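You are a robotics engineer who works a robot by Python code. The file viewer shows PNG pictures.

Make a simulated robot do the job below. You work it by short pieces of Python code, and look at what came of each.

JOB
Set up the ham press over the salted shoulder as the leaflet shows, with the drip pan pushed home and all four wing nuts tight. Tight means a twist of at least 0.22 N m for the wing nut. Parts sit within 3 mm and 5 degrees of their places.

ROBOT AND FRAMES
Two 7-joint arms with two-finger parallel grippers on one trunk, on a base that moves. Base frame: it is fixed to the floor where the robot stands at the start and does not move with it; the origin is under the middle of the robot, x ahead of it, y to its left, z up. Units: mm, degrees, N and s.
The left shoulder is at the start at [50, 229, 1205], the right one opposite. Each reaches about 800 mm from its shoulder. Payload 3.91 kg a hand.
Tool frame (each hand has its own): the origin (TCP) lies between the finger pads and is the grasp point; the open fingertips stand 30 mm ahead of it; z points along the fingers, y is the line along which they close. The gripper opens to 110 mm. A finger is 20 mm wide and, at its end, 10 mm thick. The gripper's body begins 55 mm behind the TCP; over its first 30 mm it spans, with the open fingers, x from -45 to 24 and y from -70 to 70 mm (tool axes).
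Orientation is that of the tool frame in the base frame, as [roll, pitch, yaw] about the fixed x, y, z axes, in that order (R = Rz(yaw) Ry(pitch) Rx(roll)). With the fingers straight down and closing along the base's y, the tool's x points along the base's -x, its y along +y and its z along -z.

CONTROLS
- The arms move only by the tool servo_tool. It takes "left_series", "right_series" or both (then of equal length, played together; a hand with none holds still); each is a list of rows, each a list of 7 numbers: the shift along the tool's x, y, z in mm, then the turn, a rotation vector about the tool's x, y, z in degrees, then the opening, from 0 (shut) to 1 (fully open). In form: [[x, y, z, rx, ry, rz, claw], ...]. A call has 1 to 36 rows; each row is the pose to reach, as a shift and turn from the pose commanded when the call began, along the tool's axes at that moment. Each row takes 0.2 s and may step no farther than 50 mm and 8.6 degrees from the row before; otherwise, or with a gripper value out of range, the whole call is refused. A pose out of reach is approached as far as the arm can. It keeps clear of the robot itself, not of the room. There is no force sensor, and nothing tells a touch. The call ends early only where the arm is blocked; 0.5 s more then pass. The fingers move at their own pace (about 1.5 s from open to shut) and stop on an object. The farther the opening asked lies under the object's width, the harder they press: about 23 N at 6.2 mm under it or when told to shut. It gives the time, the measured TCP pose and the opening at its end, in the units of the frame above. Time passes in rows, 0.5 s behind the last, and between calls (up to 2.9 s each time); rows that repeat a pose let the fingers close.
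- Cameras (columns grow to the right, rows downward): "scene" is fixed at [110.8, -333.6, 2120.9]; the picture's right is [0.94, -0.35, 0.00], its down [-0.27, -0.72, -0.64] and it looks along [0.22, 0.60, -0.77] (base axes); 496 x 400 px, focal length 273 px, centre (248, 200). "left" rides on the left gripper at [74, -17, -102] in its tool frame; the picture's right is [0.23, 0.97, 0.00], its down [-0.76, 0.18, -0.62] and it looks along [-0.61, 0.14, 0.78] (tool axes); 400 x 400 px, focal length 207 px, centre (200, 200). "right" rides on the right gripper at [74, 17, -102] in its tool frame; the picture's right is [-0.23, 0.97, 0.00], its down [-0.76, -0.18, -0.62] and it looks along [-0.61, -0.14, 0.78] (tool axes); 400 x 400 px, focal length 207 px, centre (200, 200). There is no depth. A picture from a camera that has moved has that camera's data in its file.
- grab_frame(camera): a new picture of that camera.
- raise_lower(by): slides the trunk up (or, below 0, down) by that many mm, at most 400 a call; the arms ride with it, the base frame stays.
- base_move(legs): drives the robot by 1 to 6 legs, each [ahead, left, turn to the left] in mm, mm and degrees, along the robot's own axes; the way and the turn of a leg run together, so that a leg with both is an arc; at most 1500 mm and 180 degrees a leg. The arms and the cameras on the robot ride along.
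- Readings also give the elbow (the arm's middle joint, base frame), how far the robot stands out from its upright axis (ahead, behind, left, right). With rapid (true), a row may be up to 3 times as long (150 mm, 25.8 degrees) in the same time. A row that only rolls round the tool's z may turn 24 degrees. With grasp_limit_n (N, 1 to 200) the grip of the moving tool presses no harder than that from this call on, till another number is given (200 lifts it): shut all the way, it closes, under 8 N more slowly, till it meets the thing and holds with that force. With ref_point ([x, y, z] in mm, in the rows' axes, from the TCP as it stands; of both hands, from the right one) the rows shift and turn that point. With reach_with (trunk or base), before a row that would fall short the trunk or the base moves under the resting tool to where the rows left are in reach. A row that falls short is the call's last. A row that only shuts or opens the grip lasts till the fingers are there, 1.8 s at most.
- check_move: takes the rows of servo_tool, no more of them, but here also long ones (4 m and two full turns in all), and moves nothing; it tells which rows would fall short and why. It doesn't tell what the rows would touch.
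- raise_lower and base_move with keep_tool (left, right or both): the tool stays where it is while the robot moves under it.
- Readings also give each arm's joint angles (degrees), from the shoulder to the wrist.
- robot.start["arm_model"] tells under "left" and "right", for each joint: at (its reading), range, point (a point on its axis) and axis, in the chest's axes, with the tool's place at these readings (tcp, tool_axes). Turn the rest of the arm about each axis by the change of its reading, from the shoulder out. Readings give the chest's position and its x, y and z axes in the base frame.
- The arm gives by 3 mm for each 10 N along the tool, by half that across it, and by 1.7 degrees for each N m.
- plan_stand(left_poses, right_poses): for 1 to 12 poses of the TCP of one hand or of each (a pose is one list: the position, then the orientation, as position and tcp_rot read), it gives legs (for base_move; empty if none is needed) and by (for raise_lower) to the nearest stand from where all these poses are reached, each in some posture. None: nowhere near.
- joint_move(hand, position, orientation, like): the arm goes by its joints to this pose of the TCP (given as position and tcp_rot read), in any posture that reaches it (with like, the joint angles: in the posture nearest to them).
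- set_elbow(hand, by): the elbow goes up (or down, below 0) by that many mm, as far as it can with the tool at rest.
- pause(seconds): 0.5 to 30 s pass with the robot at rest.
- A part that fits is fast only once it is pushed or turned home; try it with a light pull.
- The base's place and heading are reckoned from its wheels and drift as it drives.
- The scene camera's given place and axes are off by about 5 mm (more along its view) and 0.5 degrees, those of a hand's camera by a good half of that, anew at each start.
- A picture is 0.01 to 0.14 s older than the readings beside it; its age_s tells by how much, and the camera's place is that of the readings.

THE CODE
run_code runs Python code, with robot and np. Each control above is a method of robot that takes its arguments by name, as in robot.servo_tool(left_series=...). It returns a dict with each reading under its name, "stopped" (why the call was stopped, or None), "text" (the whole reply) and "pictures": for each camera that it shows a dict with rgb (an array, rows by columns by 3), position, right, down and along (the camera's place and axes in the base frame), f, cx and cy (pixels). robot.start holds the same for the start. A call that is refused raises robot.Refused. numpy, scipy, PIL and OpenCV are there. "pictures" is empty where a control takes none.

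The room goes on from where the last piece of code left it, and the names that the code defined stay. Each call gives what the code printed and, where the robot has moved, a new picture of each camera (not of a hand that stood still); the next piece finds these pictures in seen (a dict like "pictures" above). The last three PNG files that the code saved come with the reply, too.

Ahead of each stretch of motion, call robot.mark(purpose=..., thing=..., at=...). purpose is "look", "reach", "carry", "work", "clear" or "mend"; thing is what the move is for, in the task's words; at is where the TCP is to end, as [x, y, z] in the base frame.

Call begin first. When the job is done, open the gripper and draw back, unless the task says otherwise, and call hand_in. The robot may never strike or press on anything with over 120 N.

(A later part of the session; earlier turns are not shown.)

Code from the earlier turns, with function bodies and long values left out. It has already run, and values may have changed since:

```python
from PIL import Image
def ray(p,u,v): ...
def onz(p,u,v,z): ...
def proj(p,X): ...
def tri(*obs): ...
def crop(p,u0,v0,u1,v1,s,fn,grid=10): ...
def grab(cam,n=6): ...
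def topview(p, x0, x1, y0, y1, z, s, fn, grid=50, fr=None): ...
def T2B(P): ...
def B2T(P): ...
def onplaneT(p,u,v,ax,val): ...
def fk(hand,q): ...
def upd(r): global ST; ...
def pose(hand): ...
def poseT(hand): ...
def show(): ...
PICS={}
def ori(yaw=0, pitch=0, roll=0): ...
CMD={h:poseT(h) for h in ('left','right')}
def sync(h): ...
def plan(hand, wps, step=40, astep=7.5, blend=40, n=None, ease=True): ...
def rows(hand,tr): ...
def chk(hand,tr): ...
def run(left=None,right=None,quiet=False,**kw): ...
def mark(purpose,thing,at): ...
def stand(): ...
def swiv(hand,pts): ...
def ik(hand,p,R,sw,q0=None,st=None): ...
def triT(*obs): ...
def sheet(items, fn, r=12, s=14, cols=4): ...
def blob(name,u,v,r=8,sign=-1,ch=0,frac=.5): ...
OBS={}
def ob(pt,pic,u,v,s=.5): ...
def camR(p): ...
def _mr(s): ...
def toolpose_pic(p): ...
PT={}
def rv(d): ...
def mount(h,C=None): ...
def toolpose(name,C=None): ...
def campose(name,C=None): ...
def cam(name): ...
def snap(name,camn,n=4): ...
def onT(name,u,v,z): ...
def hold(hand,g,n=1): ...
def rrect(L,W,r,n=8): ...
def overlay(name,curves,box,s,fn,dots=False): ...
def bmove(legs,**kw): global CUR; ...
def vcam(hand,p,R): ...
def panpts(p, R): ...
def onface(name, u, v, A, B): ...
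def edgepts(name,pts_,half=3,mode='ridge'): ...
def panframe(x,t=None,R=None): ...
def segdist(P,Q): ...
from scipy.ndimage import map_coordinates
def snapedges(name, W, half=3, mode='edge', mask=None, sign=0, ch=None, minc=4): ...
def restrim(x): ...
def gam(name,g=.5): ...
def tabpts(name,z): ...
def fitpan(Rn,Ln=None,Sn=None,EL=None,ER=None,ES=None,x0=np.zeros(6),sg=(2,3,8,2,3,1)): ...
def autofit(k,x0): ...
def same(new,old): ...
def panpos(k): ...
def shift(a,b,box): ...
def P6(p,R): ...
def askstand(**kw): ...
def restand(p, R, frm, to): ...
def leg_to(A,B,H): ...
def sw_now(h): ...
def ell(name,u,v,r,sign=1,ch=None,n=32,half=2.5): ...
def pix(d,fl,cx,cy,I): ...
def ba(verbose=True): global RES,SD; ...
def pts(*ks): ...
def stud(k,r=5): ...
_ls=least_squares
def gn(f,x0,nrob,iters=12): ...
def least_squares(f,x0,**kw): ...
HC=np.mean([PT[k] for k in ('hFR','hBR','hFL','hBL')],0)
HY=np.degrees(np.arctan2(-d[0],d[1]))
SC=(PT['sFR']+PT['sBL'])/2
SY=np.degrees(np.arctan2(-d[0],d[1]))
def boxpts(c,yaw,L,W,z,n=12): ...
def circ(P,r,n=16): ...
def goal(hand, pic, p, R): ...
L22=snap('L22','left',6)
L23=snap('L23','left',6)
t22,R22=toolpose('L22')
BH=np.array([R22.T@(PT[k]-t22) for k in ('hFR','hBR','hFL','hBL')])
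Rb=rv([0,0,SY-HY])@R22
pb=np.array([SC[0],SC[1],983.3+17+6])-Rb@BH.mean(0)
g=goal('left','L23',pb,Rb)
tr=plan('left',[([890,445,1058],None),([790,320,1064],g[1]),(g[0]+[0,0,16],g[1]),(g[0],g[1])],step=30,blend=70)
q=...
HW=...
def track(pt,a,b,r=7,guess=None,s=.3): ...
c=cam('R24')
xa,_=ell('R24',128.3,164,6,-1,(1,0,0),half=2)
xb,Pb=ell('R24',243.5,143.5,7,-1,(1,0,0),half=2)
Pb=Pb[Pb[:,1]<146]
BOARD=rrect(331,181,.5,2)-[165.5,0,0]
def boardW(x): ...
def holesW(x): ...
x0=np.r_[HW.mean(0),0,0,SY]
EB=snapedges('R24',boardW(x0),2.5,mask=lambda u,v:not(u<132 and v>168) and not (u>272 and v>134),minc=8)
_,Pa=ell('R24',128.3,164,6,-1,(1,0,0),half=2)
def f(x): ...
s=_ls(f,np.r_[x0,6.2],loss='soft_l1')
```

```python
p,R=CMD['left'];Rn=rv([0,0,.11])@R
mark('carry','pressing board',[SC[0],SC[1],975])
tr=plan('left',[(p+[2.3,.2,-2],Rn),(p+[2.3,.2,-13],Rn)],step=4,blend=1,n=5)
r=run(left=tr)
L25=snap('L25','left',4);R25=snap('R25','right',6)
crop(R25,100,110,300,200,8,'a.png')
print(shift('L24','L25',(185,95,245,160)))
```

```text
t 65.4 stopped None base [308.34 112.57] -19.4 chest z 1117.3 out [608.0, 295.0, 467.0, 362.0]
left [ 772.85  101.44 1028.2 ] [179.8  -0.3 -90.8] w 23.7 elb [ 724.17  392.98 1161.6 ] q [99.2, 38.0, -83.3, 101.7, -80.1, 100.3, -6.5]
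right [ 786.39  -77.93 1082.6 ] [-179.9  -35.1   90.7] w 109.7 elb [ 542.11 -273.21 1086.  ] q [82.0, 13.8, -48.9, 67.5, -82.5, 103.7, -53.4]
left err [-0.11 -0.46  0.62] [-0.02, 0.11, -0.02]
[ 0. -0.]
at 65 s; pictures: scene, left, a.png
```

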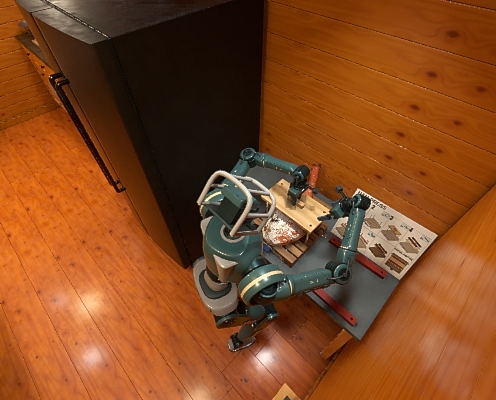

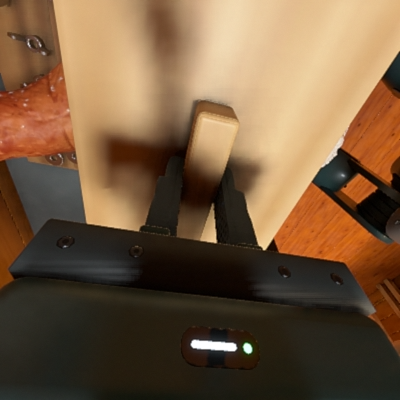

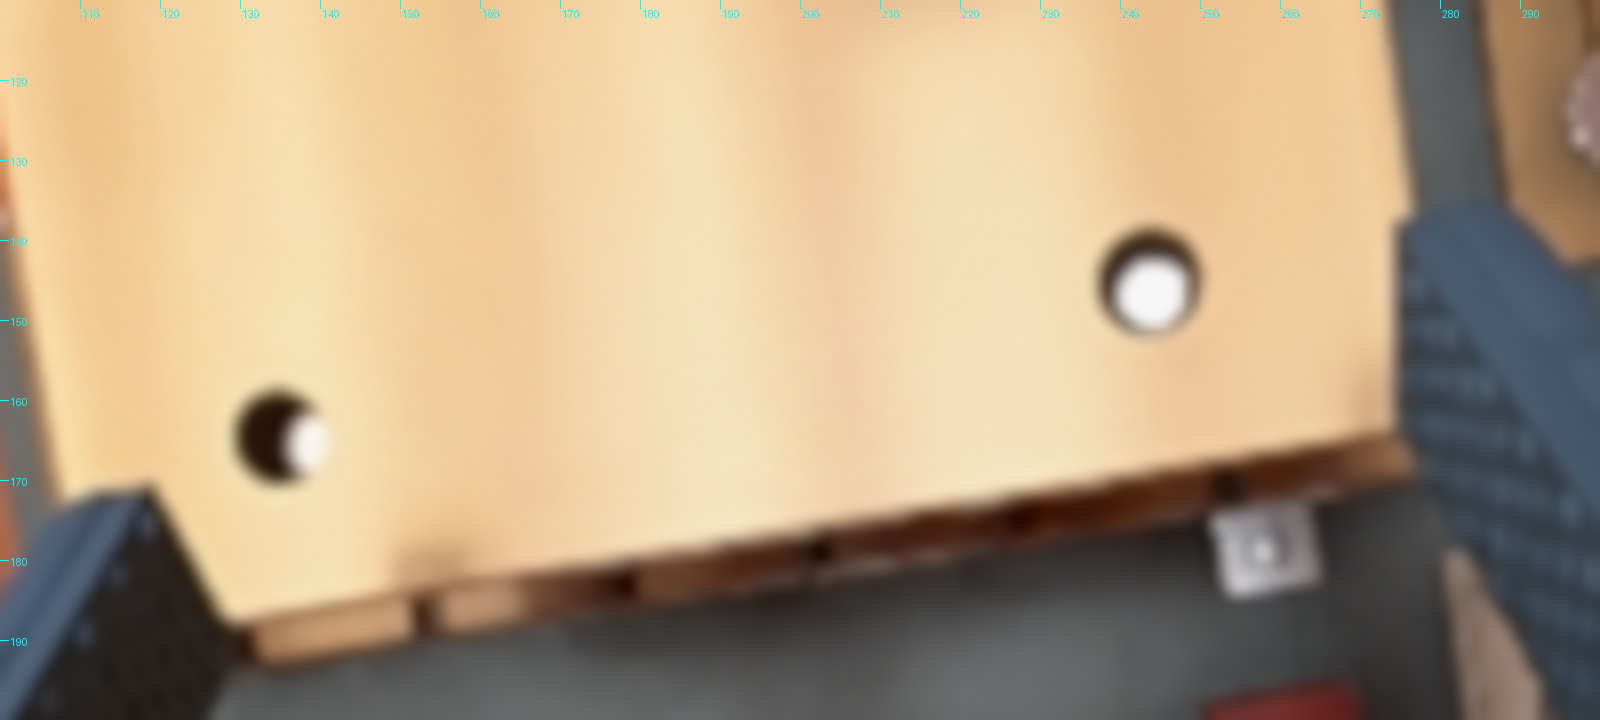

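```python
for a,b in [((243,214.2),(174.7,46.5)),((252.5,196.3),(143.7,36.2)),((221,194),(140,80)),((236.5,178.3),(116.5,62)),((215,213),(168,74))]:
    print(tri((cam('R1'),*a),(cam('R20'),*b)))
# plane sweep for the ham's height
def sweep(names,a,b,zs,w=14):
    sc=[]
    for z in zs:
        ims=[topview(cam(n),a-w,a+w,b-w,b+w,z,1,None,0).astype(float)[...,2] for n in names]
        sc.append(np.corrcoef(ims[0].ravel(),ims[1].ravel())[0,1])
    k=np.nanargmax(sc);return zs[k],round(sc[k],2)
zs=np.arange(870,945,1.)
for a in (690,720,750,780):
    print(a,[sweep(('R1','R20'),a,b,zs) for b in (50,80,110,140)])
for a in (720,750,780,810,840,870,900,930,960,990):
    print(a,[sweep(('S0','R20'),a,b,np.arange(860,1000,2.),22) for b in (70,100,130)])
```

```text
(array([767.57, 117.26, 924.76]), [1.1, 1.1])
(array([727.97, 139.43, 925.54]), [0.0, 0.0])
(array([711.17,  85.47, 924.  ]), [0.4, 0.4])
(array([683.15, 116.41, 925.55]), [0.1, 0.1])
(array([750.55,  72.14, 933.43]), [6.8, 6.8])
690 [(np.float64(924.0), np.float64(0.86)), (np.float64(925.0), np.float64(0.96)), (np.float64(925.0), np.float64(0.95)), (np.float64(925.0), np.float64(0.79))]
720 [(np.float64(926.0), np.float64(0.93)), (np.float64(925.0), np.float64(0.95)), (np.float64(925.0), np.float64(0.98)), (np.float64(925.0), np.float64(0.92))]
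750 [(np.float64(926.0), np.float64(0.95)), (np.float64(926.0), np.float64(0.98)), (np.float64(925.0), np.float64(0.93)), (np.float64(925.0), np.float64(0.94))]
780 [(np.float64(925.0), np.float64(0.98)), (np.float64(926.0), np.float64(0.94)), (np.float64(925.0), np.float64(0.94)), (np.float64(918.0), np.float64(0.84))]
720 [(np.float64(926.0), np.float64(0.84)), (np.float64(926.0), np.float64(0.85)), (np.float64(926.0), np.float64(0.81))]
750 [(np.float64(926.0), np.float64(0.97)), (np.float64(924.0), np.float64(0.83)), (np.float64(924.0), np.float64(0.84))]
780 [(np.float64(924.0), np.float64(0.94)), (np.float64(926.0), np.float64(0.83)), (np.float64(924.0), np.float64(0.86))]
numpy/lib/_function_base_impl.py:3065: RuntimeWarning: invalid value encountered in divide
  c /= stddev[:, None]
numpy/lib/_function_base_impl.py:3066: RuntimeWarning: invalid value encountered in divide
  c /= stddev[None, :]
810 [(np.float64(988.0), np.float64(0.59)), (np.float64(928.0), np.float64(0.77)), (np.float64(926.0), np.float64(0.91))]
840 [(np.float64(926.0), np.float64(0.64)), (np.float64(926.0), np.float64(0.83)), (np.float64(924.0), np.float64(0.85))]
870 [(np.float64(926.0), np.float64(0.66)), (np.float64(928.0), np.float64(0.7)), (np.float64(928.0), np.float64(0.6))]
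900 [(np.float64(916.0), np.float64(0.55)), (np.float64(930.0), np.float64(0.78)), (np.float64(932.0), np.float64(0.73))]
930 [(np.float64(894.0), np.float64(0.45)), (np.float64(924.0), np.float64(0.59)), (np.float64(918.0), np.float64(0.47))]
960 [(np.float64(872.0), np.float64(0.59)), (np.float64(926.0), np.float64(0.16)), (np.float64(862.0), np.float64(0.09))]
990 [(np.float64(878.0), np.float64(0.45)), (np.float64(928.0), np.float64(0.25)), (np.float64(860.0), np.float64(0.1))]
at 65 s; pictures: none, as the robot has not moved
```

```python
p,R=CMD['left']
r=run(left=plan('left',[(p+[0,0,-52],None)],step=9))
L26=snap('L26','left',4);R26=snap('R26','right',6)
crop(R26,60,0,330,220,5,'a.png')
print(shift('L24','L26',(185,95,245,160)))
```

```text
t 67.3 stopped None base [308.34 112.57] -19.4 chest z 1117.3 out [608.0, 295.0, 469.0, 363.0]
left [773.84 100.22 977.5 ] [-180.     0.   -90.9] w 23.7 elb [ 724.17  397.81 1139.4 ] q [94.1, 38.9, -85.9, 104.0, -85.3, 95.5, -6.2]
right [ 785.54  -77.87 1083.2 ] [-179.9  -35.2   90.7] w 109.7 elb [ 542.11 -273.21 1086.  ] q [82.0, 13.8, -48.9, 67.5, -82.5, 103.7, -53.4]
left err [ 0.87 -1.68  1.92] [0.28, -0.09, -0.12]
[0.06 0.02]
at 67 s; pictures: scene, left, a.png
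```

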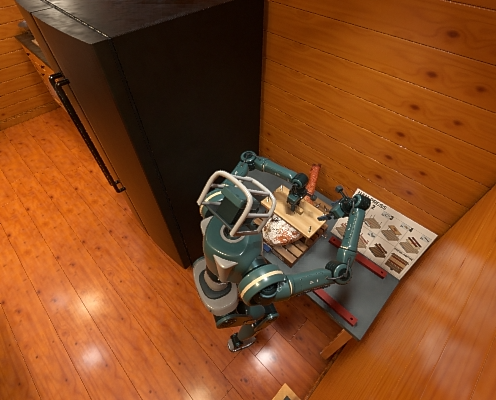

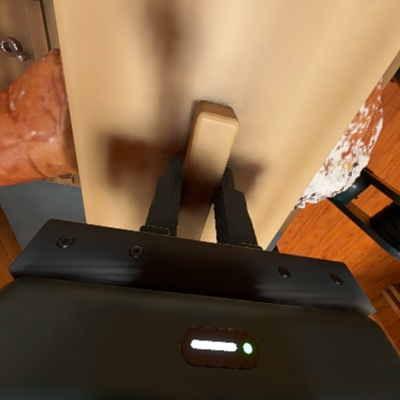

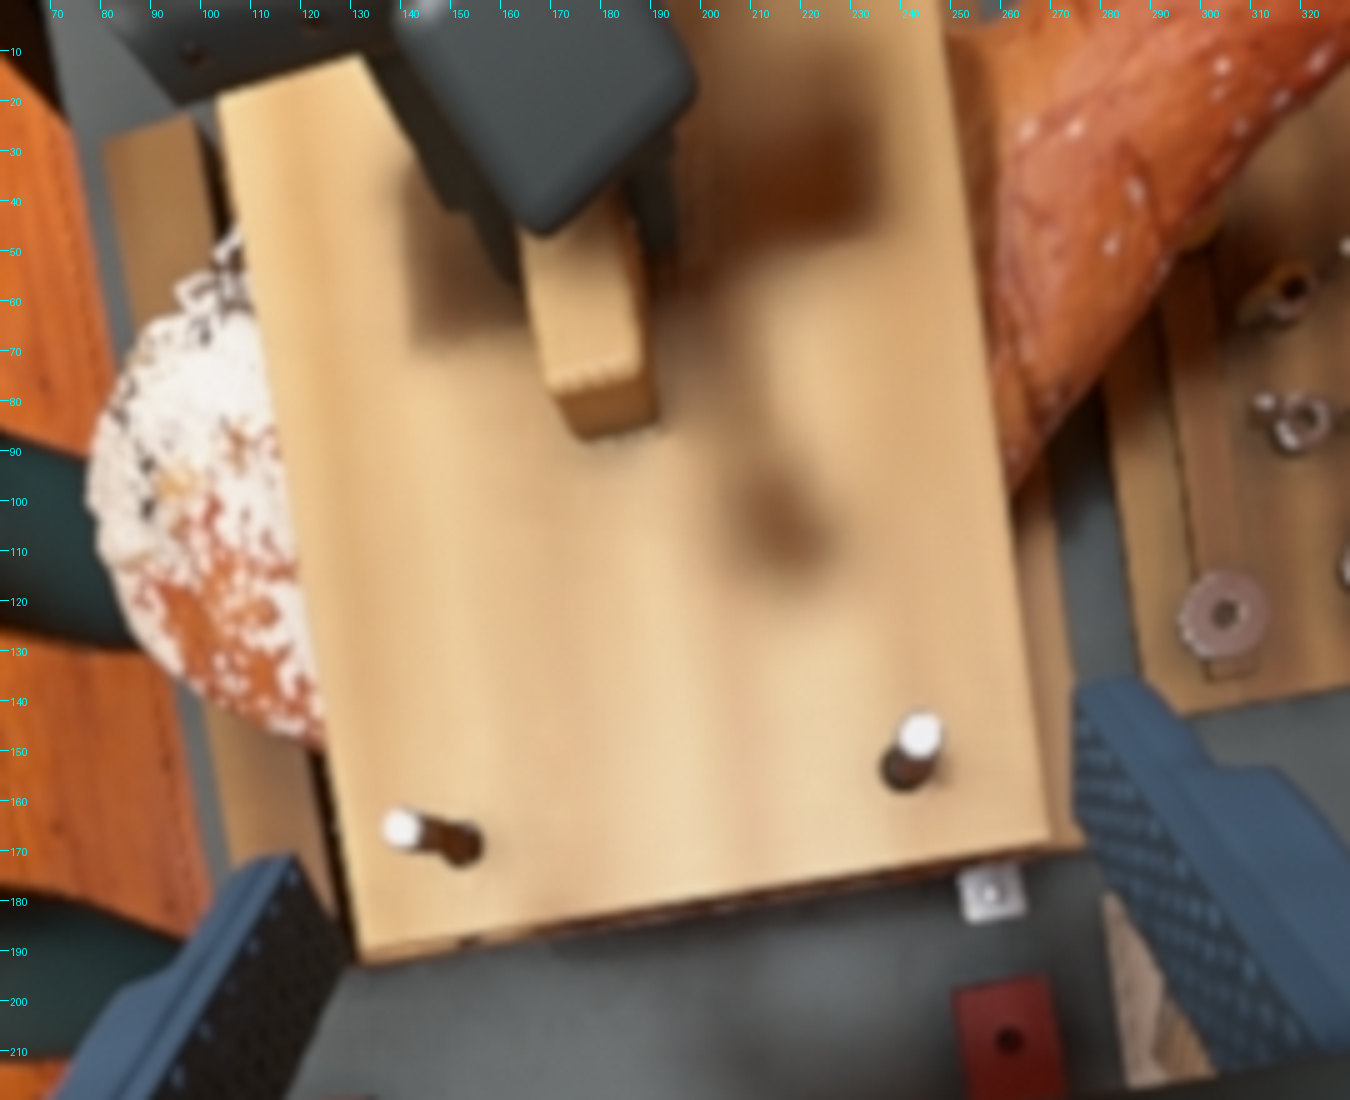

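```python
topview(cam('L20'),910,1100,-40,300,772,4.5,'a.png',grid=20)
topview(cam('R20'),910,1100,-40,300,772,4.5,'b.png',grid=20)
import warnings;warnings.filterwarnings('ignore')
def sweep(names,a,b,zs,w=14,ch=1):
    sc=[]
    for z in zs:
        ims=[topview(cam(n),a-w,a+w,b-w,b+w,z,1,None,0).astype(float)[...,ch] for n in names]
        sc.append(np.nan_to_num(np.corrcoef(ims[0].ravel(),ims[1].ravel())[0,1]))
    k=np.nanargmax(sc);return int(zs[k]),round(float(sc[k]),2)
o=Image.new('RGB',(1600,1100))
for i,(n,z) in enumerate((('L20',915),('R20',915),('L24',915),('S0',915))):
    topview(cam(n),850,1120,-40,300,z,2,'t.png',grid=50);o.paste(Image.open('t.png'),((i%2)*800,(i//2)*550))
o.save('c.png')
```

```text
at 67 s; pictures: b.png, t.png, c.png
```

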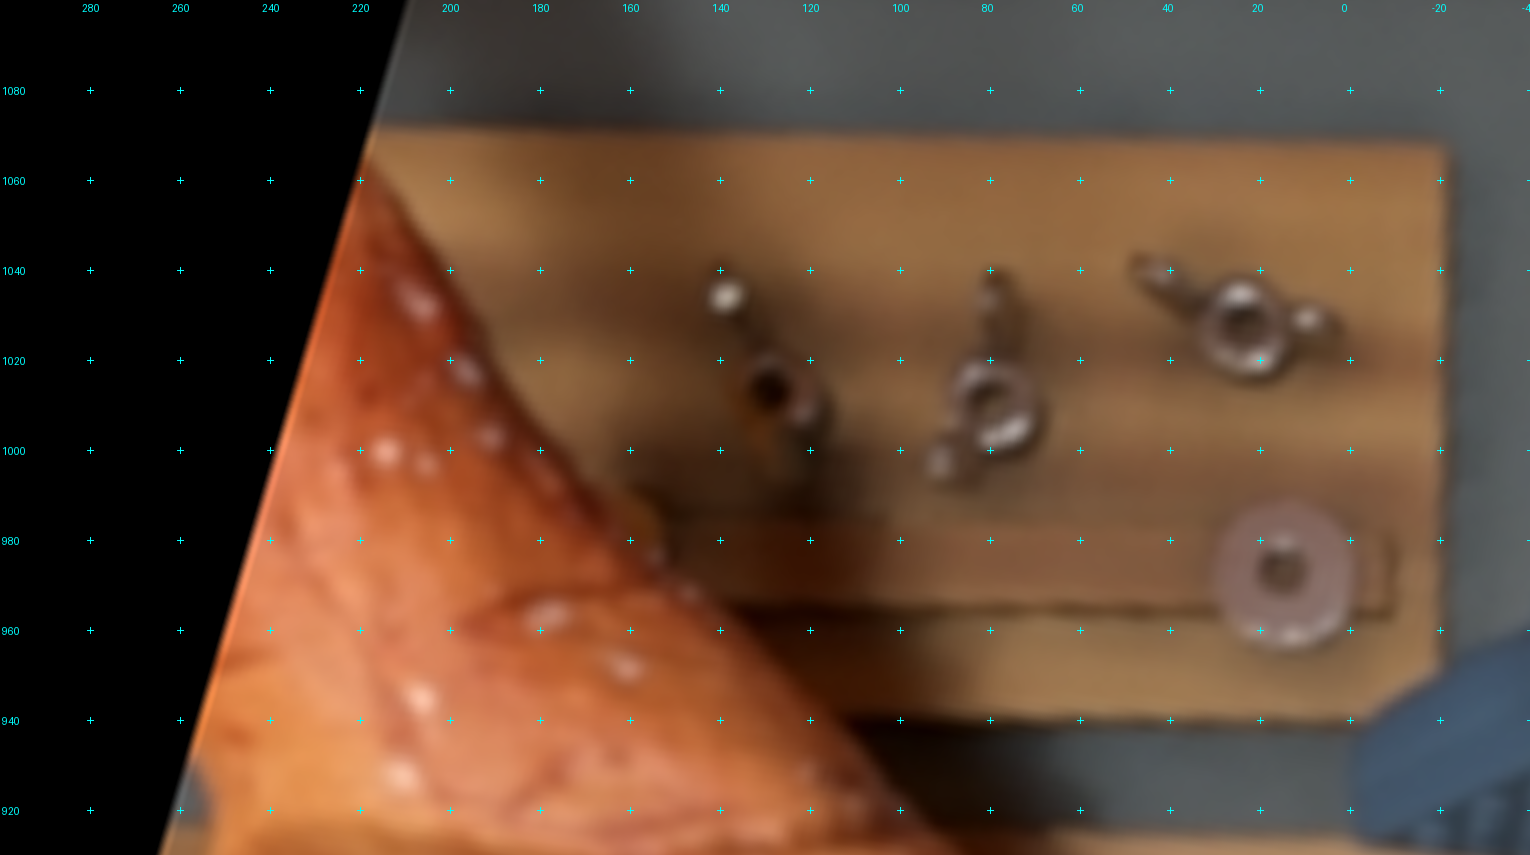

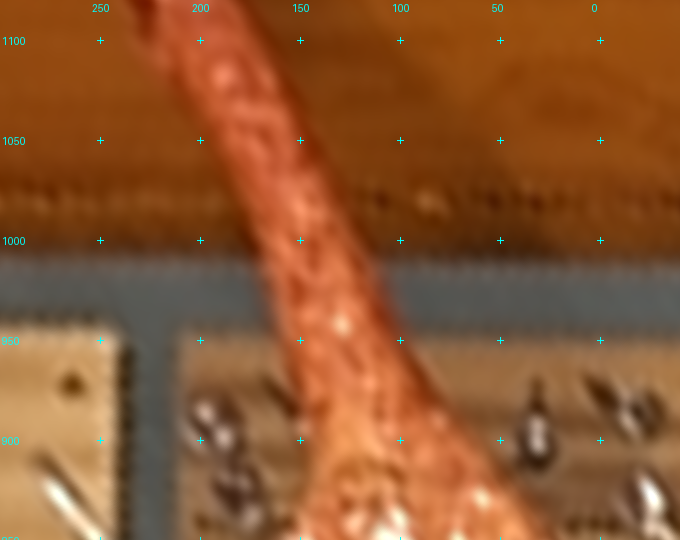

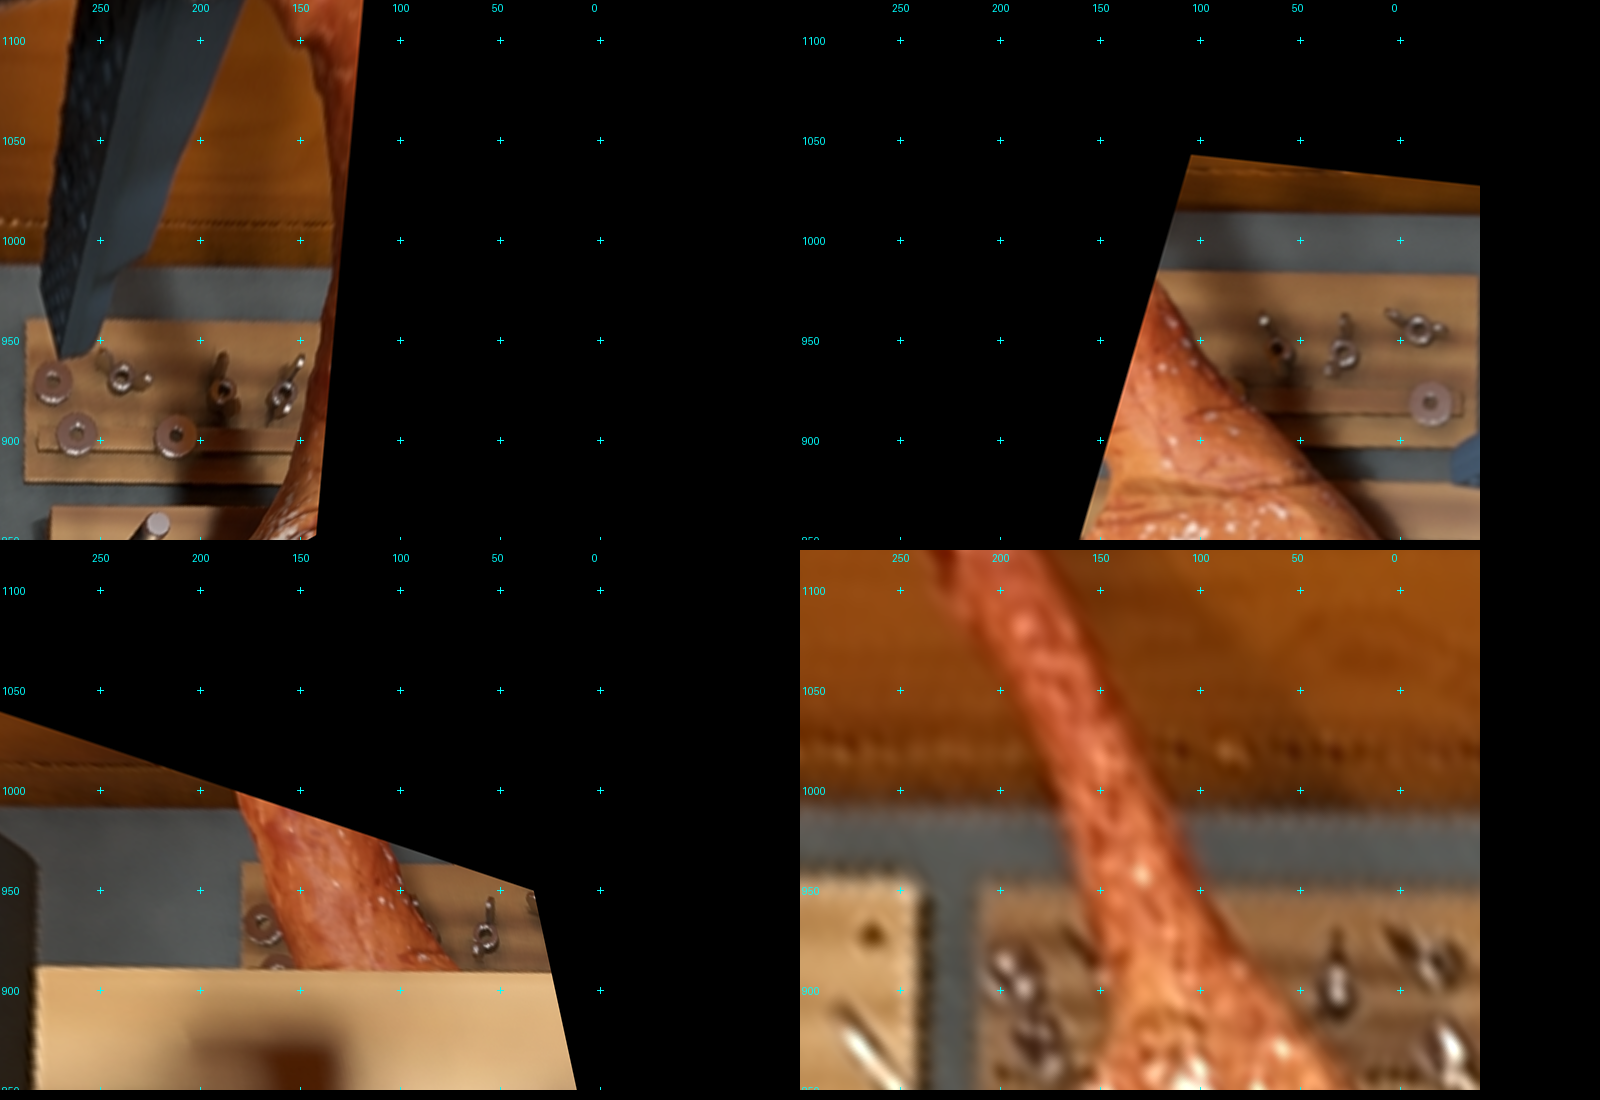

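View /workdir/runs/start0/a.png

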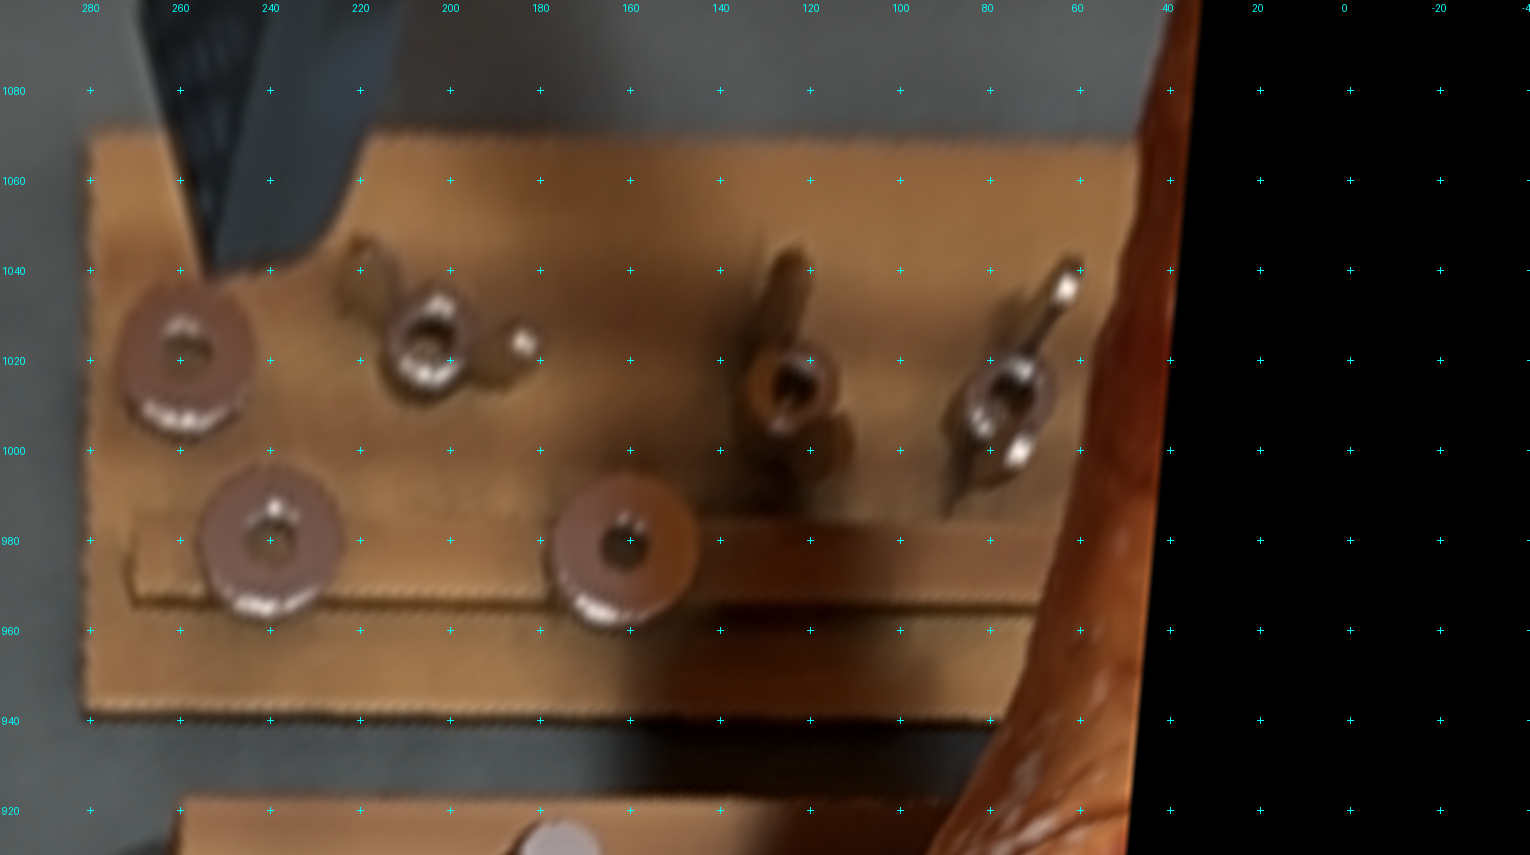

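```python
def orange(name):
    a=PICS[name]['rgb'].astype(float);return a
# outline points of the shank (pixel), each gives a tangent ray
OUT={'R20':[(258,100),(270,85),(283,69),(295,52),(306,37),(318,23),(330,11),(339,2),(257,5.5),(265,1)],
     'L20':[(68,2),(55,14),(40,25),(28,35),(20,50),(14,70),(10,90),(7,110),(4.5,130),(6,150),(11,175)]}
crop(PICS['L24'],0,30,100,190,6,'a.png');crop(PICS['S0'],290,155,330,215,16,'b.png');crop(PICS['L12'],185,205,240,255,14,'c.png')
```

```text
at 67 s; pictures: a.png, b.png, c.png
```

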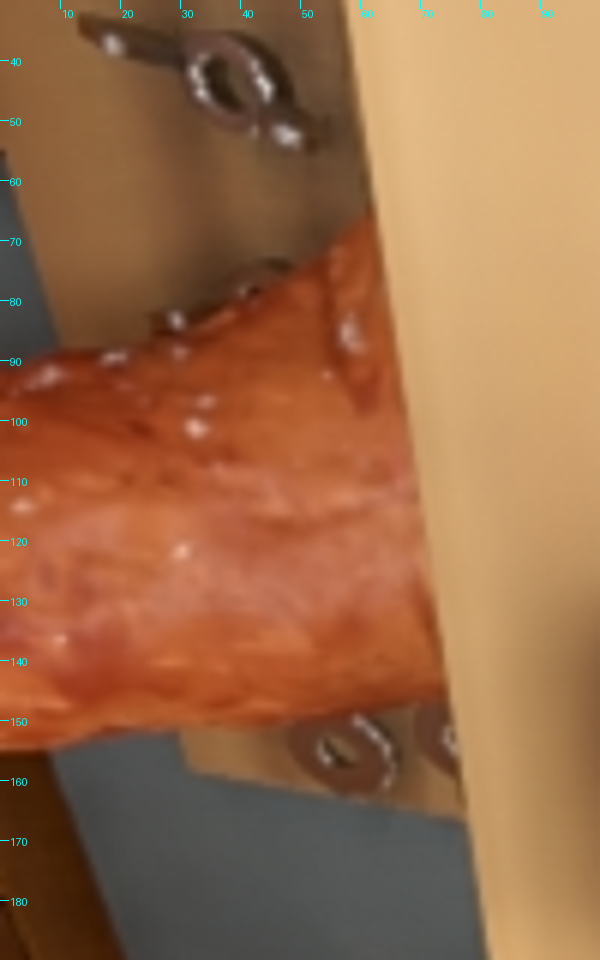

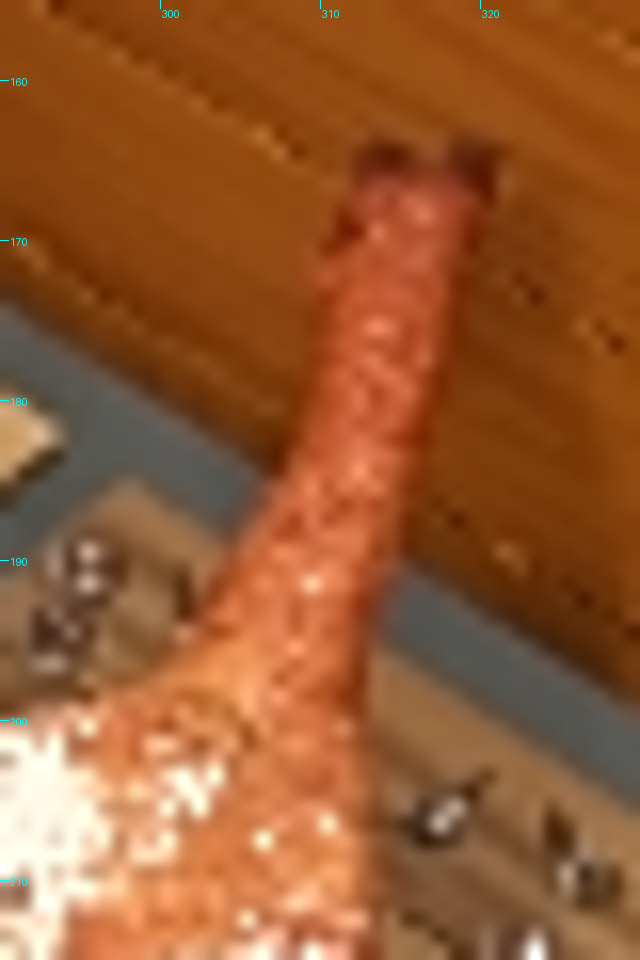

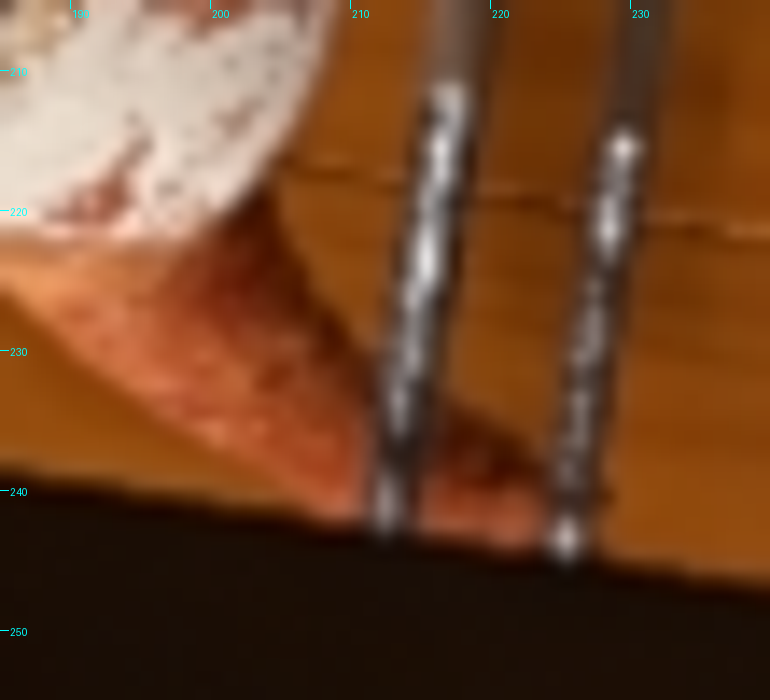

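```python
OUT={'R20':[(270,85),(283,69),(295,52),(306,37),(318,23),(330,11),(339,2),(260,4.5),(266,1)],
     'L20':[(25,40),(20,50),(14,70),(10,90),(7,110),(4.5,130),(6,150),(11,175)],
     'L24':[(61,65),(50,75),(38,81),(25,86),(10,89),(1,90.5),(72,147),(55,149),(35,151),(15,153.5),(2,155)],
     'S0':[(302.5,194),(305,189),(308,183),(309.5,177),(310,172),(313,200),(313.5,194),(315.5,188),(317,181),(319,173)],
     'L12':[(186,226),(192,231),(198,236),(205,240.5),(204.5,220),(207,227),(211,231),(218,234.5),(223,237.5)]}
AS=np.arange(870,1100,37.);dense=np.arange(870,1093,3.)
rays=[ray(cam(k),*uv) for k,v in OUT.items() for uv in v]
def tube(x):
    x=x.reshape(3,-1);return np.c_[dense,np.interp(dense,AS,x[0]),np.interp(dense,AS,x[1])],np.interp(dense,AS,x[2])
def f(x):
    C,r_=tube(x);o=[np.min(np.linalg.norm(np.cross(C-o_,d),axis=1)-r_) for o_,d in rays]
    return np.r_[o,np.diff(x.reshape(3,-1),2,axis=1).ravel()*.15]
s=_ls(f,np.r_[np.linspace(110,150,len(AS)),np.linspace(890,990,len(AS)),np.linspace(45,20,len(AS))],loss='soft_l1')
print(np.c_[AS,s.x.reshape(3,-1).T],np.abs(s.fun[:len(rays)]).max());TUBE=tube(s.x)
for k,a,b in [('W1','R20','R2')]: print(PT[k])
for k,o1,o2 in [('N2',('R20',320.3,84.3),('L20',24,88.7)),('N3',('R20',319,57.7),('L20',54,103.3)),('N2b',('R20',320.3,84.3),('L24',37.7,43.5)),('N1',('R20',334.5,112),('R2',351,51)),('W4',('L20',126.7,139.7),('L24',57,155))]:
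    print(k,tri((cam(o1[0]),*o1[1:]),(cam(o2[0]),*o2[1:])))
```

```text
[[ 870.     97.08  891.15   47.09]
 [ 907.    111.14  914.37   33.18]
 [ 944.    124.2   939.66   26.15]
 [ 981.    135.69  961.07   21.74]
 [1018.    156.94  983.6    22.55]
 [1055.    145.38  984.02    1.43]
 [1092.    155.56  981.49   16.92]] 7.915083355265082
[969.32  12.25 782.26]
N2 (array([1007.86,   78.91,  777.18]), [0.7, 0.7])
N3 (array([1009.97,  125.98,  778.38]), [0.5, 0.5])
N2b (array([1002.78,   75.29,  787.89]), [0.7, 0.7])
N1 (array([1026.66,   23.59,  773.97]), [0.1, 0.1])
W4 (array([1020.99,  257.66,  771.37]), [0.9, 0.9])
at 67 s; pictures: none, as the robot has not moved
```

```python
def tipose(tip,R,d=30): return np.array(tip,float)-d*R[:,2],R
KEY={'barN':tipose([564,-284,763],ori(-90)),'barF':tipose([868,-277,763],ori(-90)),'putF':([716,102,1020],ori(-90)),'putB':([832,101,1020],ori(-90)),
 'W1':tipose([969,12,768],ori(90)),'W2':tipose([976,163,768],ori(-90,25)),'W3':tipose([977,241,768],ori(-90)),'W4':tipose([1019,258,768],ori(-90)),
 'N1':tipose([1027,24,768],ori(163)),'N2':tipose([1008,79,768],ori(80,15)),'N3':tipose([1010,126,768],ori(95,27)),'N4':tipose([1021,205,768],ori(-110,15)),
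 'FR':([714,-40,1005],ori(-120)),'FL':([718,244,1005],ori(-120)),'BR':([830,-41,1005],ori(-120)),'BL':([834,242,1005],ori(-120))}
def ikb(hand,p,R,sw,st):
    best=None
    for q7 in (-100,20,130):
      for q0 in ([60,40,-70,70,-95,85,q7],[10,70,-70,90,-95,85,q7]):
        o=ik(hand,p,R,sw,np.array(q0,float),st)
        if o[2]<1 and (best is None or o[3]>best[3]): best=o
    return best
for st in ([315,200,1200,45],[320,150,1170,35]):
    print(st)
    for k,(p,R) in KEY.items():
        o=ikb('right',p,R,0,st)
        print(' ',k,None if o is None else (o[0].round().tolist(),o[1][3].round().tolist(),round(o[3])))
print(askstand(right=[KEY[k] for k in ('barN','barF','W1','W4','N1','FR','FL','BL')]))
print(askstand(right=[KEY['W4'],([800,100,1500],ori(-90))]))
```

```text
[315, 200, 1200, 45]
  barN ([110.0, 180.0, -114.0, 100.0, -115.0, 71.0, -116.0], [320.0, -143.0, 1088.0], -33)
  barF ([125.0, 127.0, -131.0, 62.0, -103.0, 70.0, -101.0], [596.0, -204.0, 1089.0], 16)
  putF ([87.0, 108.0, -85.0, 148.0, -87.0, 91.0, -5.0], [669.0, -195.0, 1206.0], -4)
  putB ([85.0, 101.0, -84.0, 124.0, -88.0, 91.0, -21.0], [704.0, -171.0, 1205.0], 20)
  W1 ([-7.0, 70.0, -8.0, 75.0, -106.0, 71.0, 123.0], [723.0, -127.0, 1091.0], 44)
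  W2 ([55.0, 50.0, -75.0, 59.0, -118.0, 89.0, -33.0], [798.0, 42.0, 1081.0], 26)
  W3 ([55.0, 54.0, -73.0, 64.0, -103.0, 71.0, -35.0], [799.0, 22.0, 1092.0], 44)
  W4 ([61.0, 45.0, -77.0, 45.0, -99.0, 70.0, -46.0], [804.0, 76.0, 1092.0], 43)
  N1 ([27.0, 68.0, -39.0, 55.0, -101.0, 70.0, 42.0], [763.0, -75.0, 1092.0], 45)
  N2 ([12.0, 69.0, -26.0, 65.0, -91.0, 61.0, 124.0], [745.0, -99.0, 1088.0], 48)
  N3 ([24.0, 66.0, -38.0, 55.0, -73.0, 62.0, 97.0], [759.0, -72.0, 1080.0], 53)
  N4 ([63.0, 38.0, -79.0, 28.0, -104.0, 82.0, -33.0], [799.0, 115.0, 1088.0], 26)
  FR ([91.0, 144.0, -91.0, 143.0, -91.0, 90.0, -15.0], [486.0, -236.0, 1197.0], 1)
  FL ([89.0, 71.0, -90.0, 136.0, -91.0, 90.0, 49.0], [799.0, -45.0, 1197.0], 8)
  BR ([91.0, 124.0, -91.0, 120.0, -91.0, 90.0, -18.0], [593.0, -226.0, 1197.0], 23)
  BL ([88.0, 73.0, -89.0, 115.0, -91.0, 90.0, 26.0], [795.0, -56.0, 1197.0], 25)
[320, 150, 1170, 35]
  barN ([-73.0, 6.0, 59.0, 120.0, -120.0, 75.0, -100.0], [284.0, -218.0, 1072.0], -7)
  barF ([130.0, 117.0, -141.0, 78.0, -105.0, 73.0, -83.0], [582.0, -291.0, 1074.0], 6)
  putF ([104.0, 76.0, -95.0, 139.0, -81.0, 93.0, 8.0], [738.0, -197.0, 1192.0], 5)
  putB ([102.0, 73.0, -97.0, 116.0, -85.0, 93.0, -13.0], [746.0, -187.0, 1191.0], 22)
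  W1 ([48.0, 65.0, -63.0, 74.0, -103.0, 74.0, 132.0], [744.0, -166.0, 1077.0], 40)
  W2 ([69.0, 25.0, -88.0, 40.0, -113.0, 91.0, -37.0], [779.0, 52.0, 1067.0], 24)
  W3 ([70.0, 31.0, -87.0, 47.0, -98.0, 73.0, -38.0], [787.0, 26.0, 1077.0], 42)
  W4 None
  N1 ([60.0, 54.0, -73.0, 52.0, -99.0, 73.0, 48.0], [772.0, -108.0, 1077.0], 42)
  N2 ([54.0, 59.0, -69.0, 63.0, -90.0, 62.0, 133.0], [759.0, -135.0, 1073.0], 39)
  N3 ([57.0, 53.0, -72.0, 52.0, -72.0, 61.0, 105.0], [768.0, -106.0, 1065.0], 50)
  N4 None
  FR ([84.0, 113.0, -79.0, 144.0, -84.0, 92.0, 7.0], [577.0, -307.0, 1184.0], 0)
  FL ([93.0, 45.0, -89.0, 120.0, -86.0, 92.0, 50.0], [801.0, -45.0, 1183.0], 23)
  BR ([76.0, 99.0, -73.0, 120.0, -86.0, 92.0, -4.0], [646.0, -279.0, 1183.0], 23)
  BL ([93.0, 47.0, -90.0, 99.0, -87.0, 92.0, 27.0], [799.0, -56.0, 1183.0], 23)
('legs: [[0.0, 0.0, 90.0]] | by: -100.0', array([305.23, 113.22]), np.float64(70.6))
legs: None
by: None
at 67 s; pictures: scene
```

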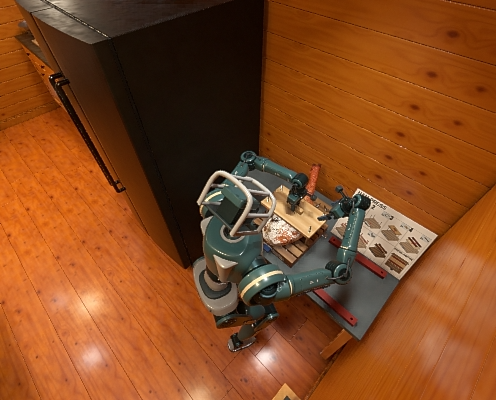

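```python
from scipy.spatial import cKDTree
def grid(a0,a1,b0,b1,z0,z1,s=6):
    g=np.stack(np.meshgrid(*[np.linspace(x,y,max(2,int((y-x)/s)+1)) for x,y in ((a0,a1),(b0,b1),(z0,z1))],indexing='ij'),-1)
    m=np.zeros(g.shape[:3],bool);m[[0,-1]]=1;m[:,[0,-1]]=1;m[:,:,[0,-1]]=1
    return g[m]
sh=np.array([[870,97,891,47],[907,111,914,34],[944,124,940,27],[981,136,961,23],[1018,148,978,22],[1055,160,995,22],[1090,170,1005,24]])
dn=np.arange(870,1092,5.);shc=np.c_[dn,[np.interp(a,sh[:,0],sh[:,1]) for a in dn],[np.interp(a,sh[:,0],sh[:,2]) for a in dn]];shr=np.interp(dn,sh[:,0],sh[:,3])*1.08
OB={'shank':np.vstack([c+r_*np.array([[0,np.cos(t),1.15*np.sin(t)] for t in np.linspace(0,6.28,28)]) for c,r_ in zip(shc,shr)]),
 'board':np.vstack([grid(682,867,-66,269,925,942),grid(762,786,51,152,942,968)]),'deck':grid(573,906,-65,269,760,818,8),
 'studs':np.vstack([grid(PT[k][0]-5,PT[k][0]+5,PT[k][1]-5,PT[k][1]+5,818,983.5) for k in ('sFR','sBR','sFL','sBL')]),
 'wall':np.vstack([grid(1112,1113,-520,660,700,1500,20),grid(0,1113,-518,-517,700,1500,20),grid(265,1113,655,656,700,1500,20),grid(264,265,655,1000,700,1500,20)]),
 'ham':np.vstack([[[735+155*np.cos(t)*k,97+112*np.sin(t)*k,z] for t in np.linspace(0,6.28,90)] for z,k in ((840,.9),(860,1),(880,1),(900,.92),(925,.75))])}
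lf=np.array([[907+t*203,b,765+t*235] for t in np.linspace(0,1,35) for b in np.linspace(-505,-70,50)]);OB['leaflet']=lf
def segd(P,A,B):
    d=B-A;t=np.clip((P-A)@d/(d@d),0,1);return np.linalg.norm(P-A-t[:,None]*d,axis=1)
def boxd(L,lo,hi): return np.linalg.norm(np.maximum(np.maximum(np.array(lo)-L,L-np.array(hi)),0),axis=1)
def clear(hand,p,R,w,P_=None,skip=()):
    best=[];sy=1 if hand=='right' else -1
    for k,P in OB.items():
        if k in skip: continue
        L=(P-p)@R
        D={'body':boxd(L,[-45,-72,-115],[28,72,-55]),'neck':segd(L,np.array([0,0,-115.]),np.array([0,0,-190.]))-42,'wrist':np.linalg.norm(L-[0,0,-190],axis=1)-60,
           'cam':np.minimum(np.linalg.norm(L-[80,18*sy,-112],axis=1)-28,segd(L,np.array([20,0,-130.]),np.array([80,18.*sy,-125]))-14),
           'fing':np.minimum(boxd(L*[1,1,1],[-10,w/2,-55],[10,w/2+18,30]),boxd(L,[-10,-w/2-18,-55],[10,-w/2,30]))}
        if P_ is not None:
            D['fore']=segd(P,P_[3],P_[5])-45;D['elbow']=np.linalg.norm(P-P_[3],axis=1)-72;D['upper']=segd(P,P_[1],P_[3])-58
        for n,d in D.items(): best.append((round(float(d.min())),n,k))
    return sorted(best)[:3]
def audit(hand,tr,sw=None,st=None,every=1,skip=(),q=None,pr=False):
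    sw=sw_now(hand) if sw is None else sw;worst={};mm=99
    for p,R,g in tr[::-1][::every][::-1]:
        q,P_,e,m=ik(hand,p,R,sw,q,st);mm=min(mm,m)
        if e>1: print('unreach',p,e)
        for d,n,k in clear(hand,p,R,g*110,P_,skip):
            if d<worst.get((n,k),(999,))[0]: worst[(n,k)]=(d,p.round().tolist())
    print(hand,'joint margin',round(mm),'end q',q.round(),'elbow',P_[3].round(),sorted([(v[0],k,v[1]) for k,v in worst.items()])[:4])
p,R=CMD['left']
Lo=([760,281,1086],ori(90,-35))
mark('clear','pressing board',Lo[0])
r=run(left=hold('left',.42),quiet=True)
trL=plan('left',[(p+[0,0,55],None,.45),([765,190,1075],ori(90,-15),.8),(Lo[0],Lo[1],1.)],step=30,blend=30)
trR=plan('right',[([790,-190,1050],ori(-90,-18),.8),([800,-265,950],ori(-90,0),.6)],n=len(trL),blend=60)
audit('left',trL);audit('right',trR);print(chk('left',trL),chk('right',trR))
r=run(left=trL,right=trR)
L27=snap('L27','left',6);R27=snap('R27','right',6)
```

```text
left joint margin -14 end q [ 178.   80. -161.  115.  -50.   76.  -43.] elbow [ 549.  593. 1175.] [(-10, ('elbow', 'wall'), [760.0, 281.0, 1086.0]), (4, ('upper', 'wall'), [760.0, 281.0, 1086.0]), (10, ('fing', 'board'), [773.0, 102.0, 985.0]), (17, ('fore', 'wall'), [760.0, 281.0, 1086.0])]
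right joint margin 1 end q [  73.   20.  -49.   62. -123.  111.  -79.] elbow [ 517. -300. 1043.] [(74, ('fing', 'studs'), [786.0, -87.0, 1081.0]), (107, ('fing', 'board'), [787.0, -105.0, 1075.0]), (132, ('cam', 'studs'), [800.0, -265.0, 950.0]), (141, ('cam', 'board'), [800.0, -265.0, 950.0])]
every row is in reach every row is in reach
t 71.6 stopped None base [308.34 112.57] -19.4 chest z 1117.8 out [653.0, 295.0, 598.0, 416.0]
left [ 758.83  280.69 1086.3 ] [-179.6  -34.9  -90. ] w 108.3 elb [ 567.26  588.11 1125.8 ] q [93.1, 86.2, -68.6, 115.0, -57.7, 84.1, -36.5]
right [ 800.83 -264.96  949.5 ] [-180.    -0.2   90.2] w 66.0 elb [ 507.55 -326.14 1100.5 ] q [85.8, 25.9, -77.3, 62.0, -98.4, 97.8, -74.4]
left err [-1.17 -0.31  0.3 ] [0.1, -0.33, 0.23]
right err [ 0.83  0.04 -0.5 ] [0.2, 0.0, 0.2]
at 72 s; pictures: scene, right, left
```

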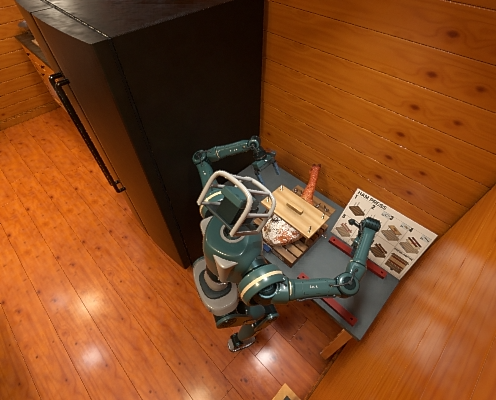

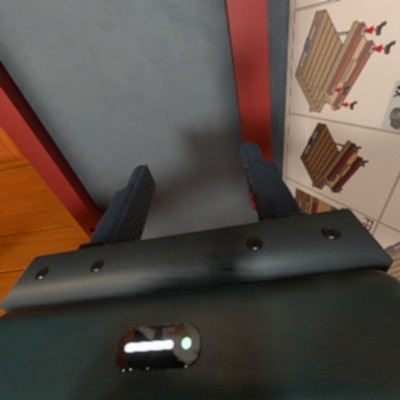

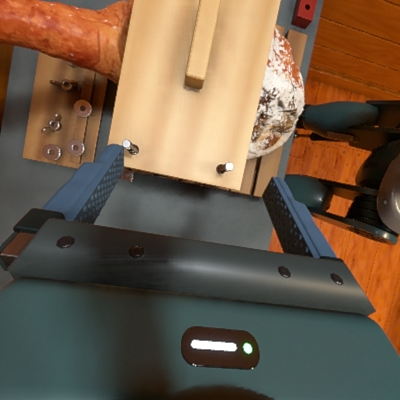

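```python
print('fridge',[onT('L11',*uv,0)[:2] for uv in [(255.7,83),(246,108),(238,131)]],[onT('L0',*uv,0)[:2] for uv in [(298,125),(300,90)]],[onT('L1',*uv,0)[:2] for uv in [(272,38),(262,65),(252,92)]])
print('tableL',onT('L1',319,138,760),onT('L20',247,225.5,760))
st=stand()
for H in (-19,-12,-5,5,15,27):
    s_=[st[0],st[1],st[2],H]
    a=ik('left',*CMD['left'],sw_now('left'),None,s_);b=ik('right',*CMD['right'],sw_now('right'),None,s_)
    print(H,a[1][3].round(),round(a[3]),b[1][3].round(),round(b[3]))
crop(L27,0,0,400,260,4,'a.png',20)
```

```text
fridge [array([346.47, 684.48]), array([470.58, 678.62]), array([600.27, 677.69])] [array([830.48, 679.45]), array([646.09, 675.27])] [array([352.11, 686.78]), array([458.26, 683.46]), array([579.95, 679.65])]
tableL [527.65 651.81 760.  ] [1125.74  645.43  760.  ]
-19 [ 568.  590. 1127.] 29 [ 508. -327. 1102.] 17
-12 [ 567.  590. 1128.] 31 [ 515. -350. 1097.] 16
-5 [ 561.  585. 1129.] 31 [ 521. -367. 1093.] 16
5 [ 547.  572. 1133.] 30 [ 527. -380. 1089.] 15
15 [ 528.  551. 1138.] 28 [ 528. -382. 1086.] -50
27 [ 503.  512. 1145.] 25 [ 523. -369. 1084.] 14
at 72 s; pictures: a.png
```

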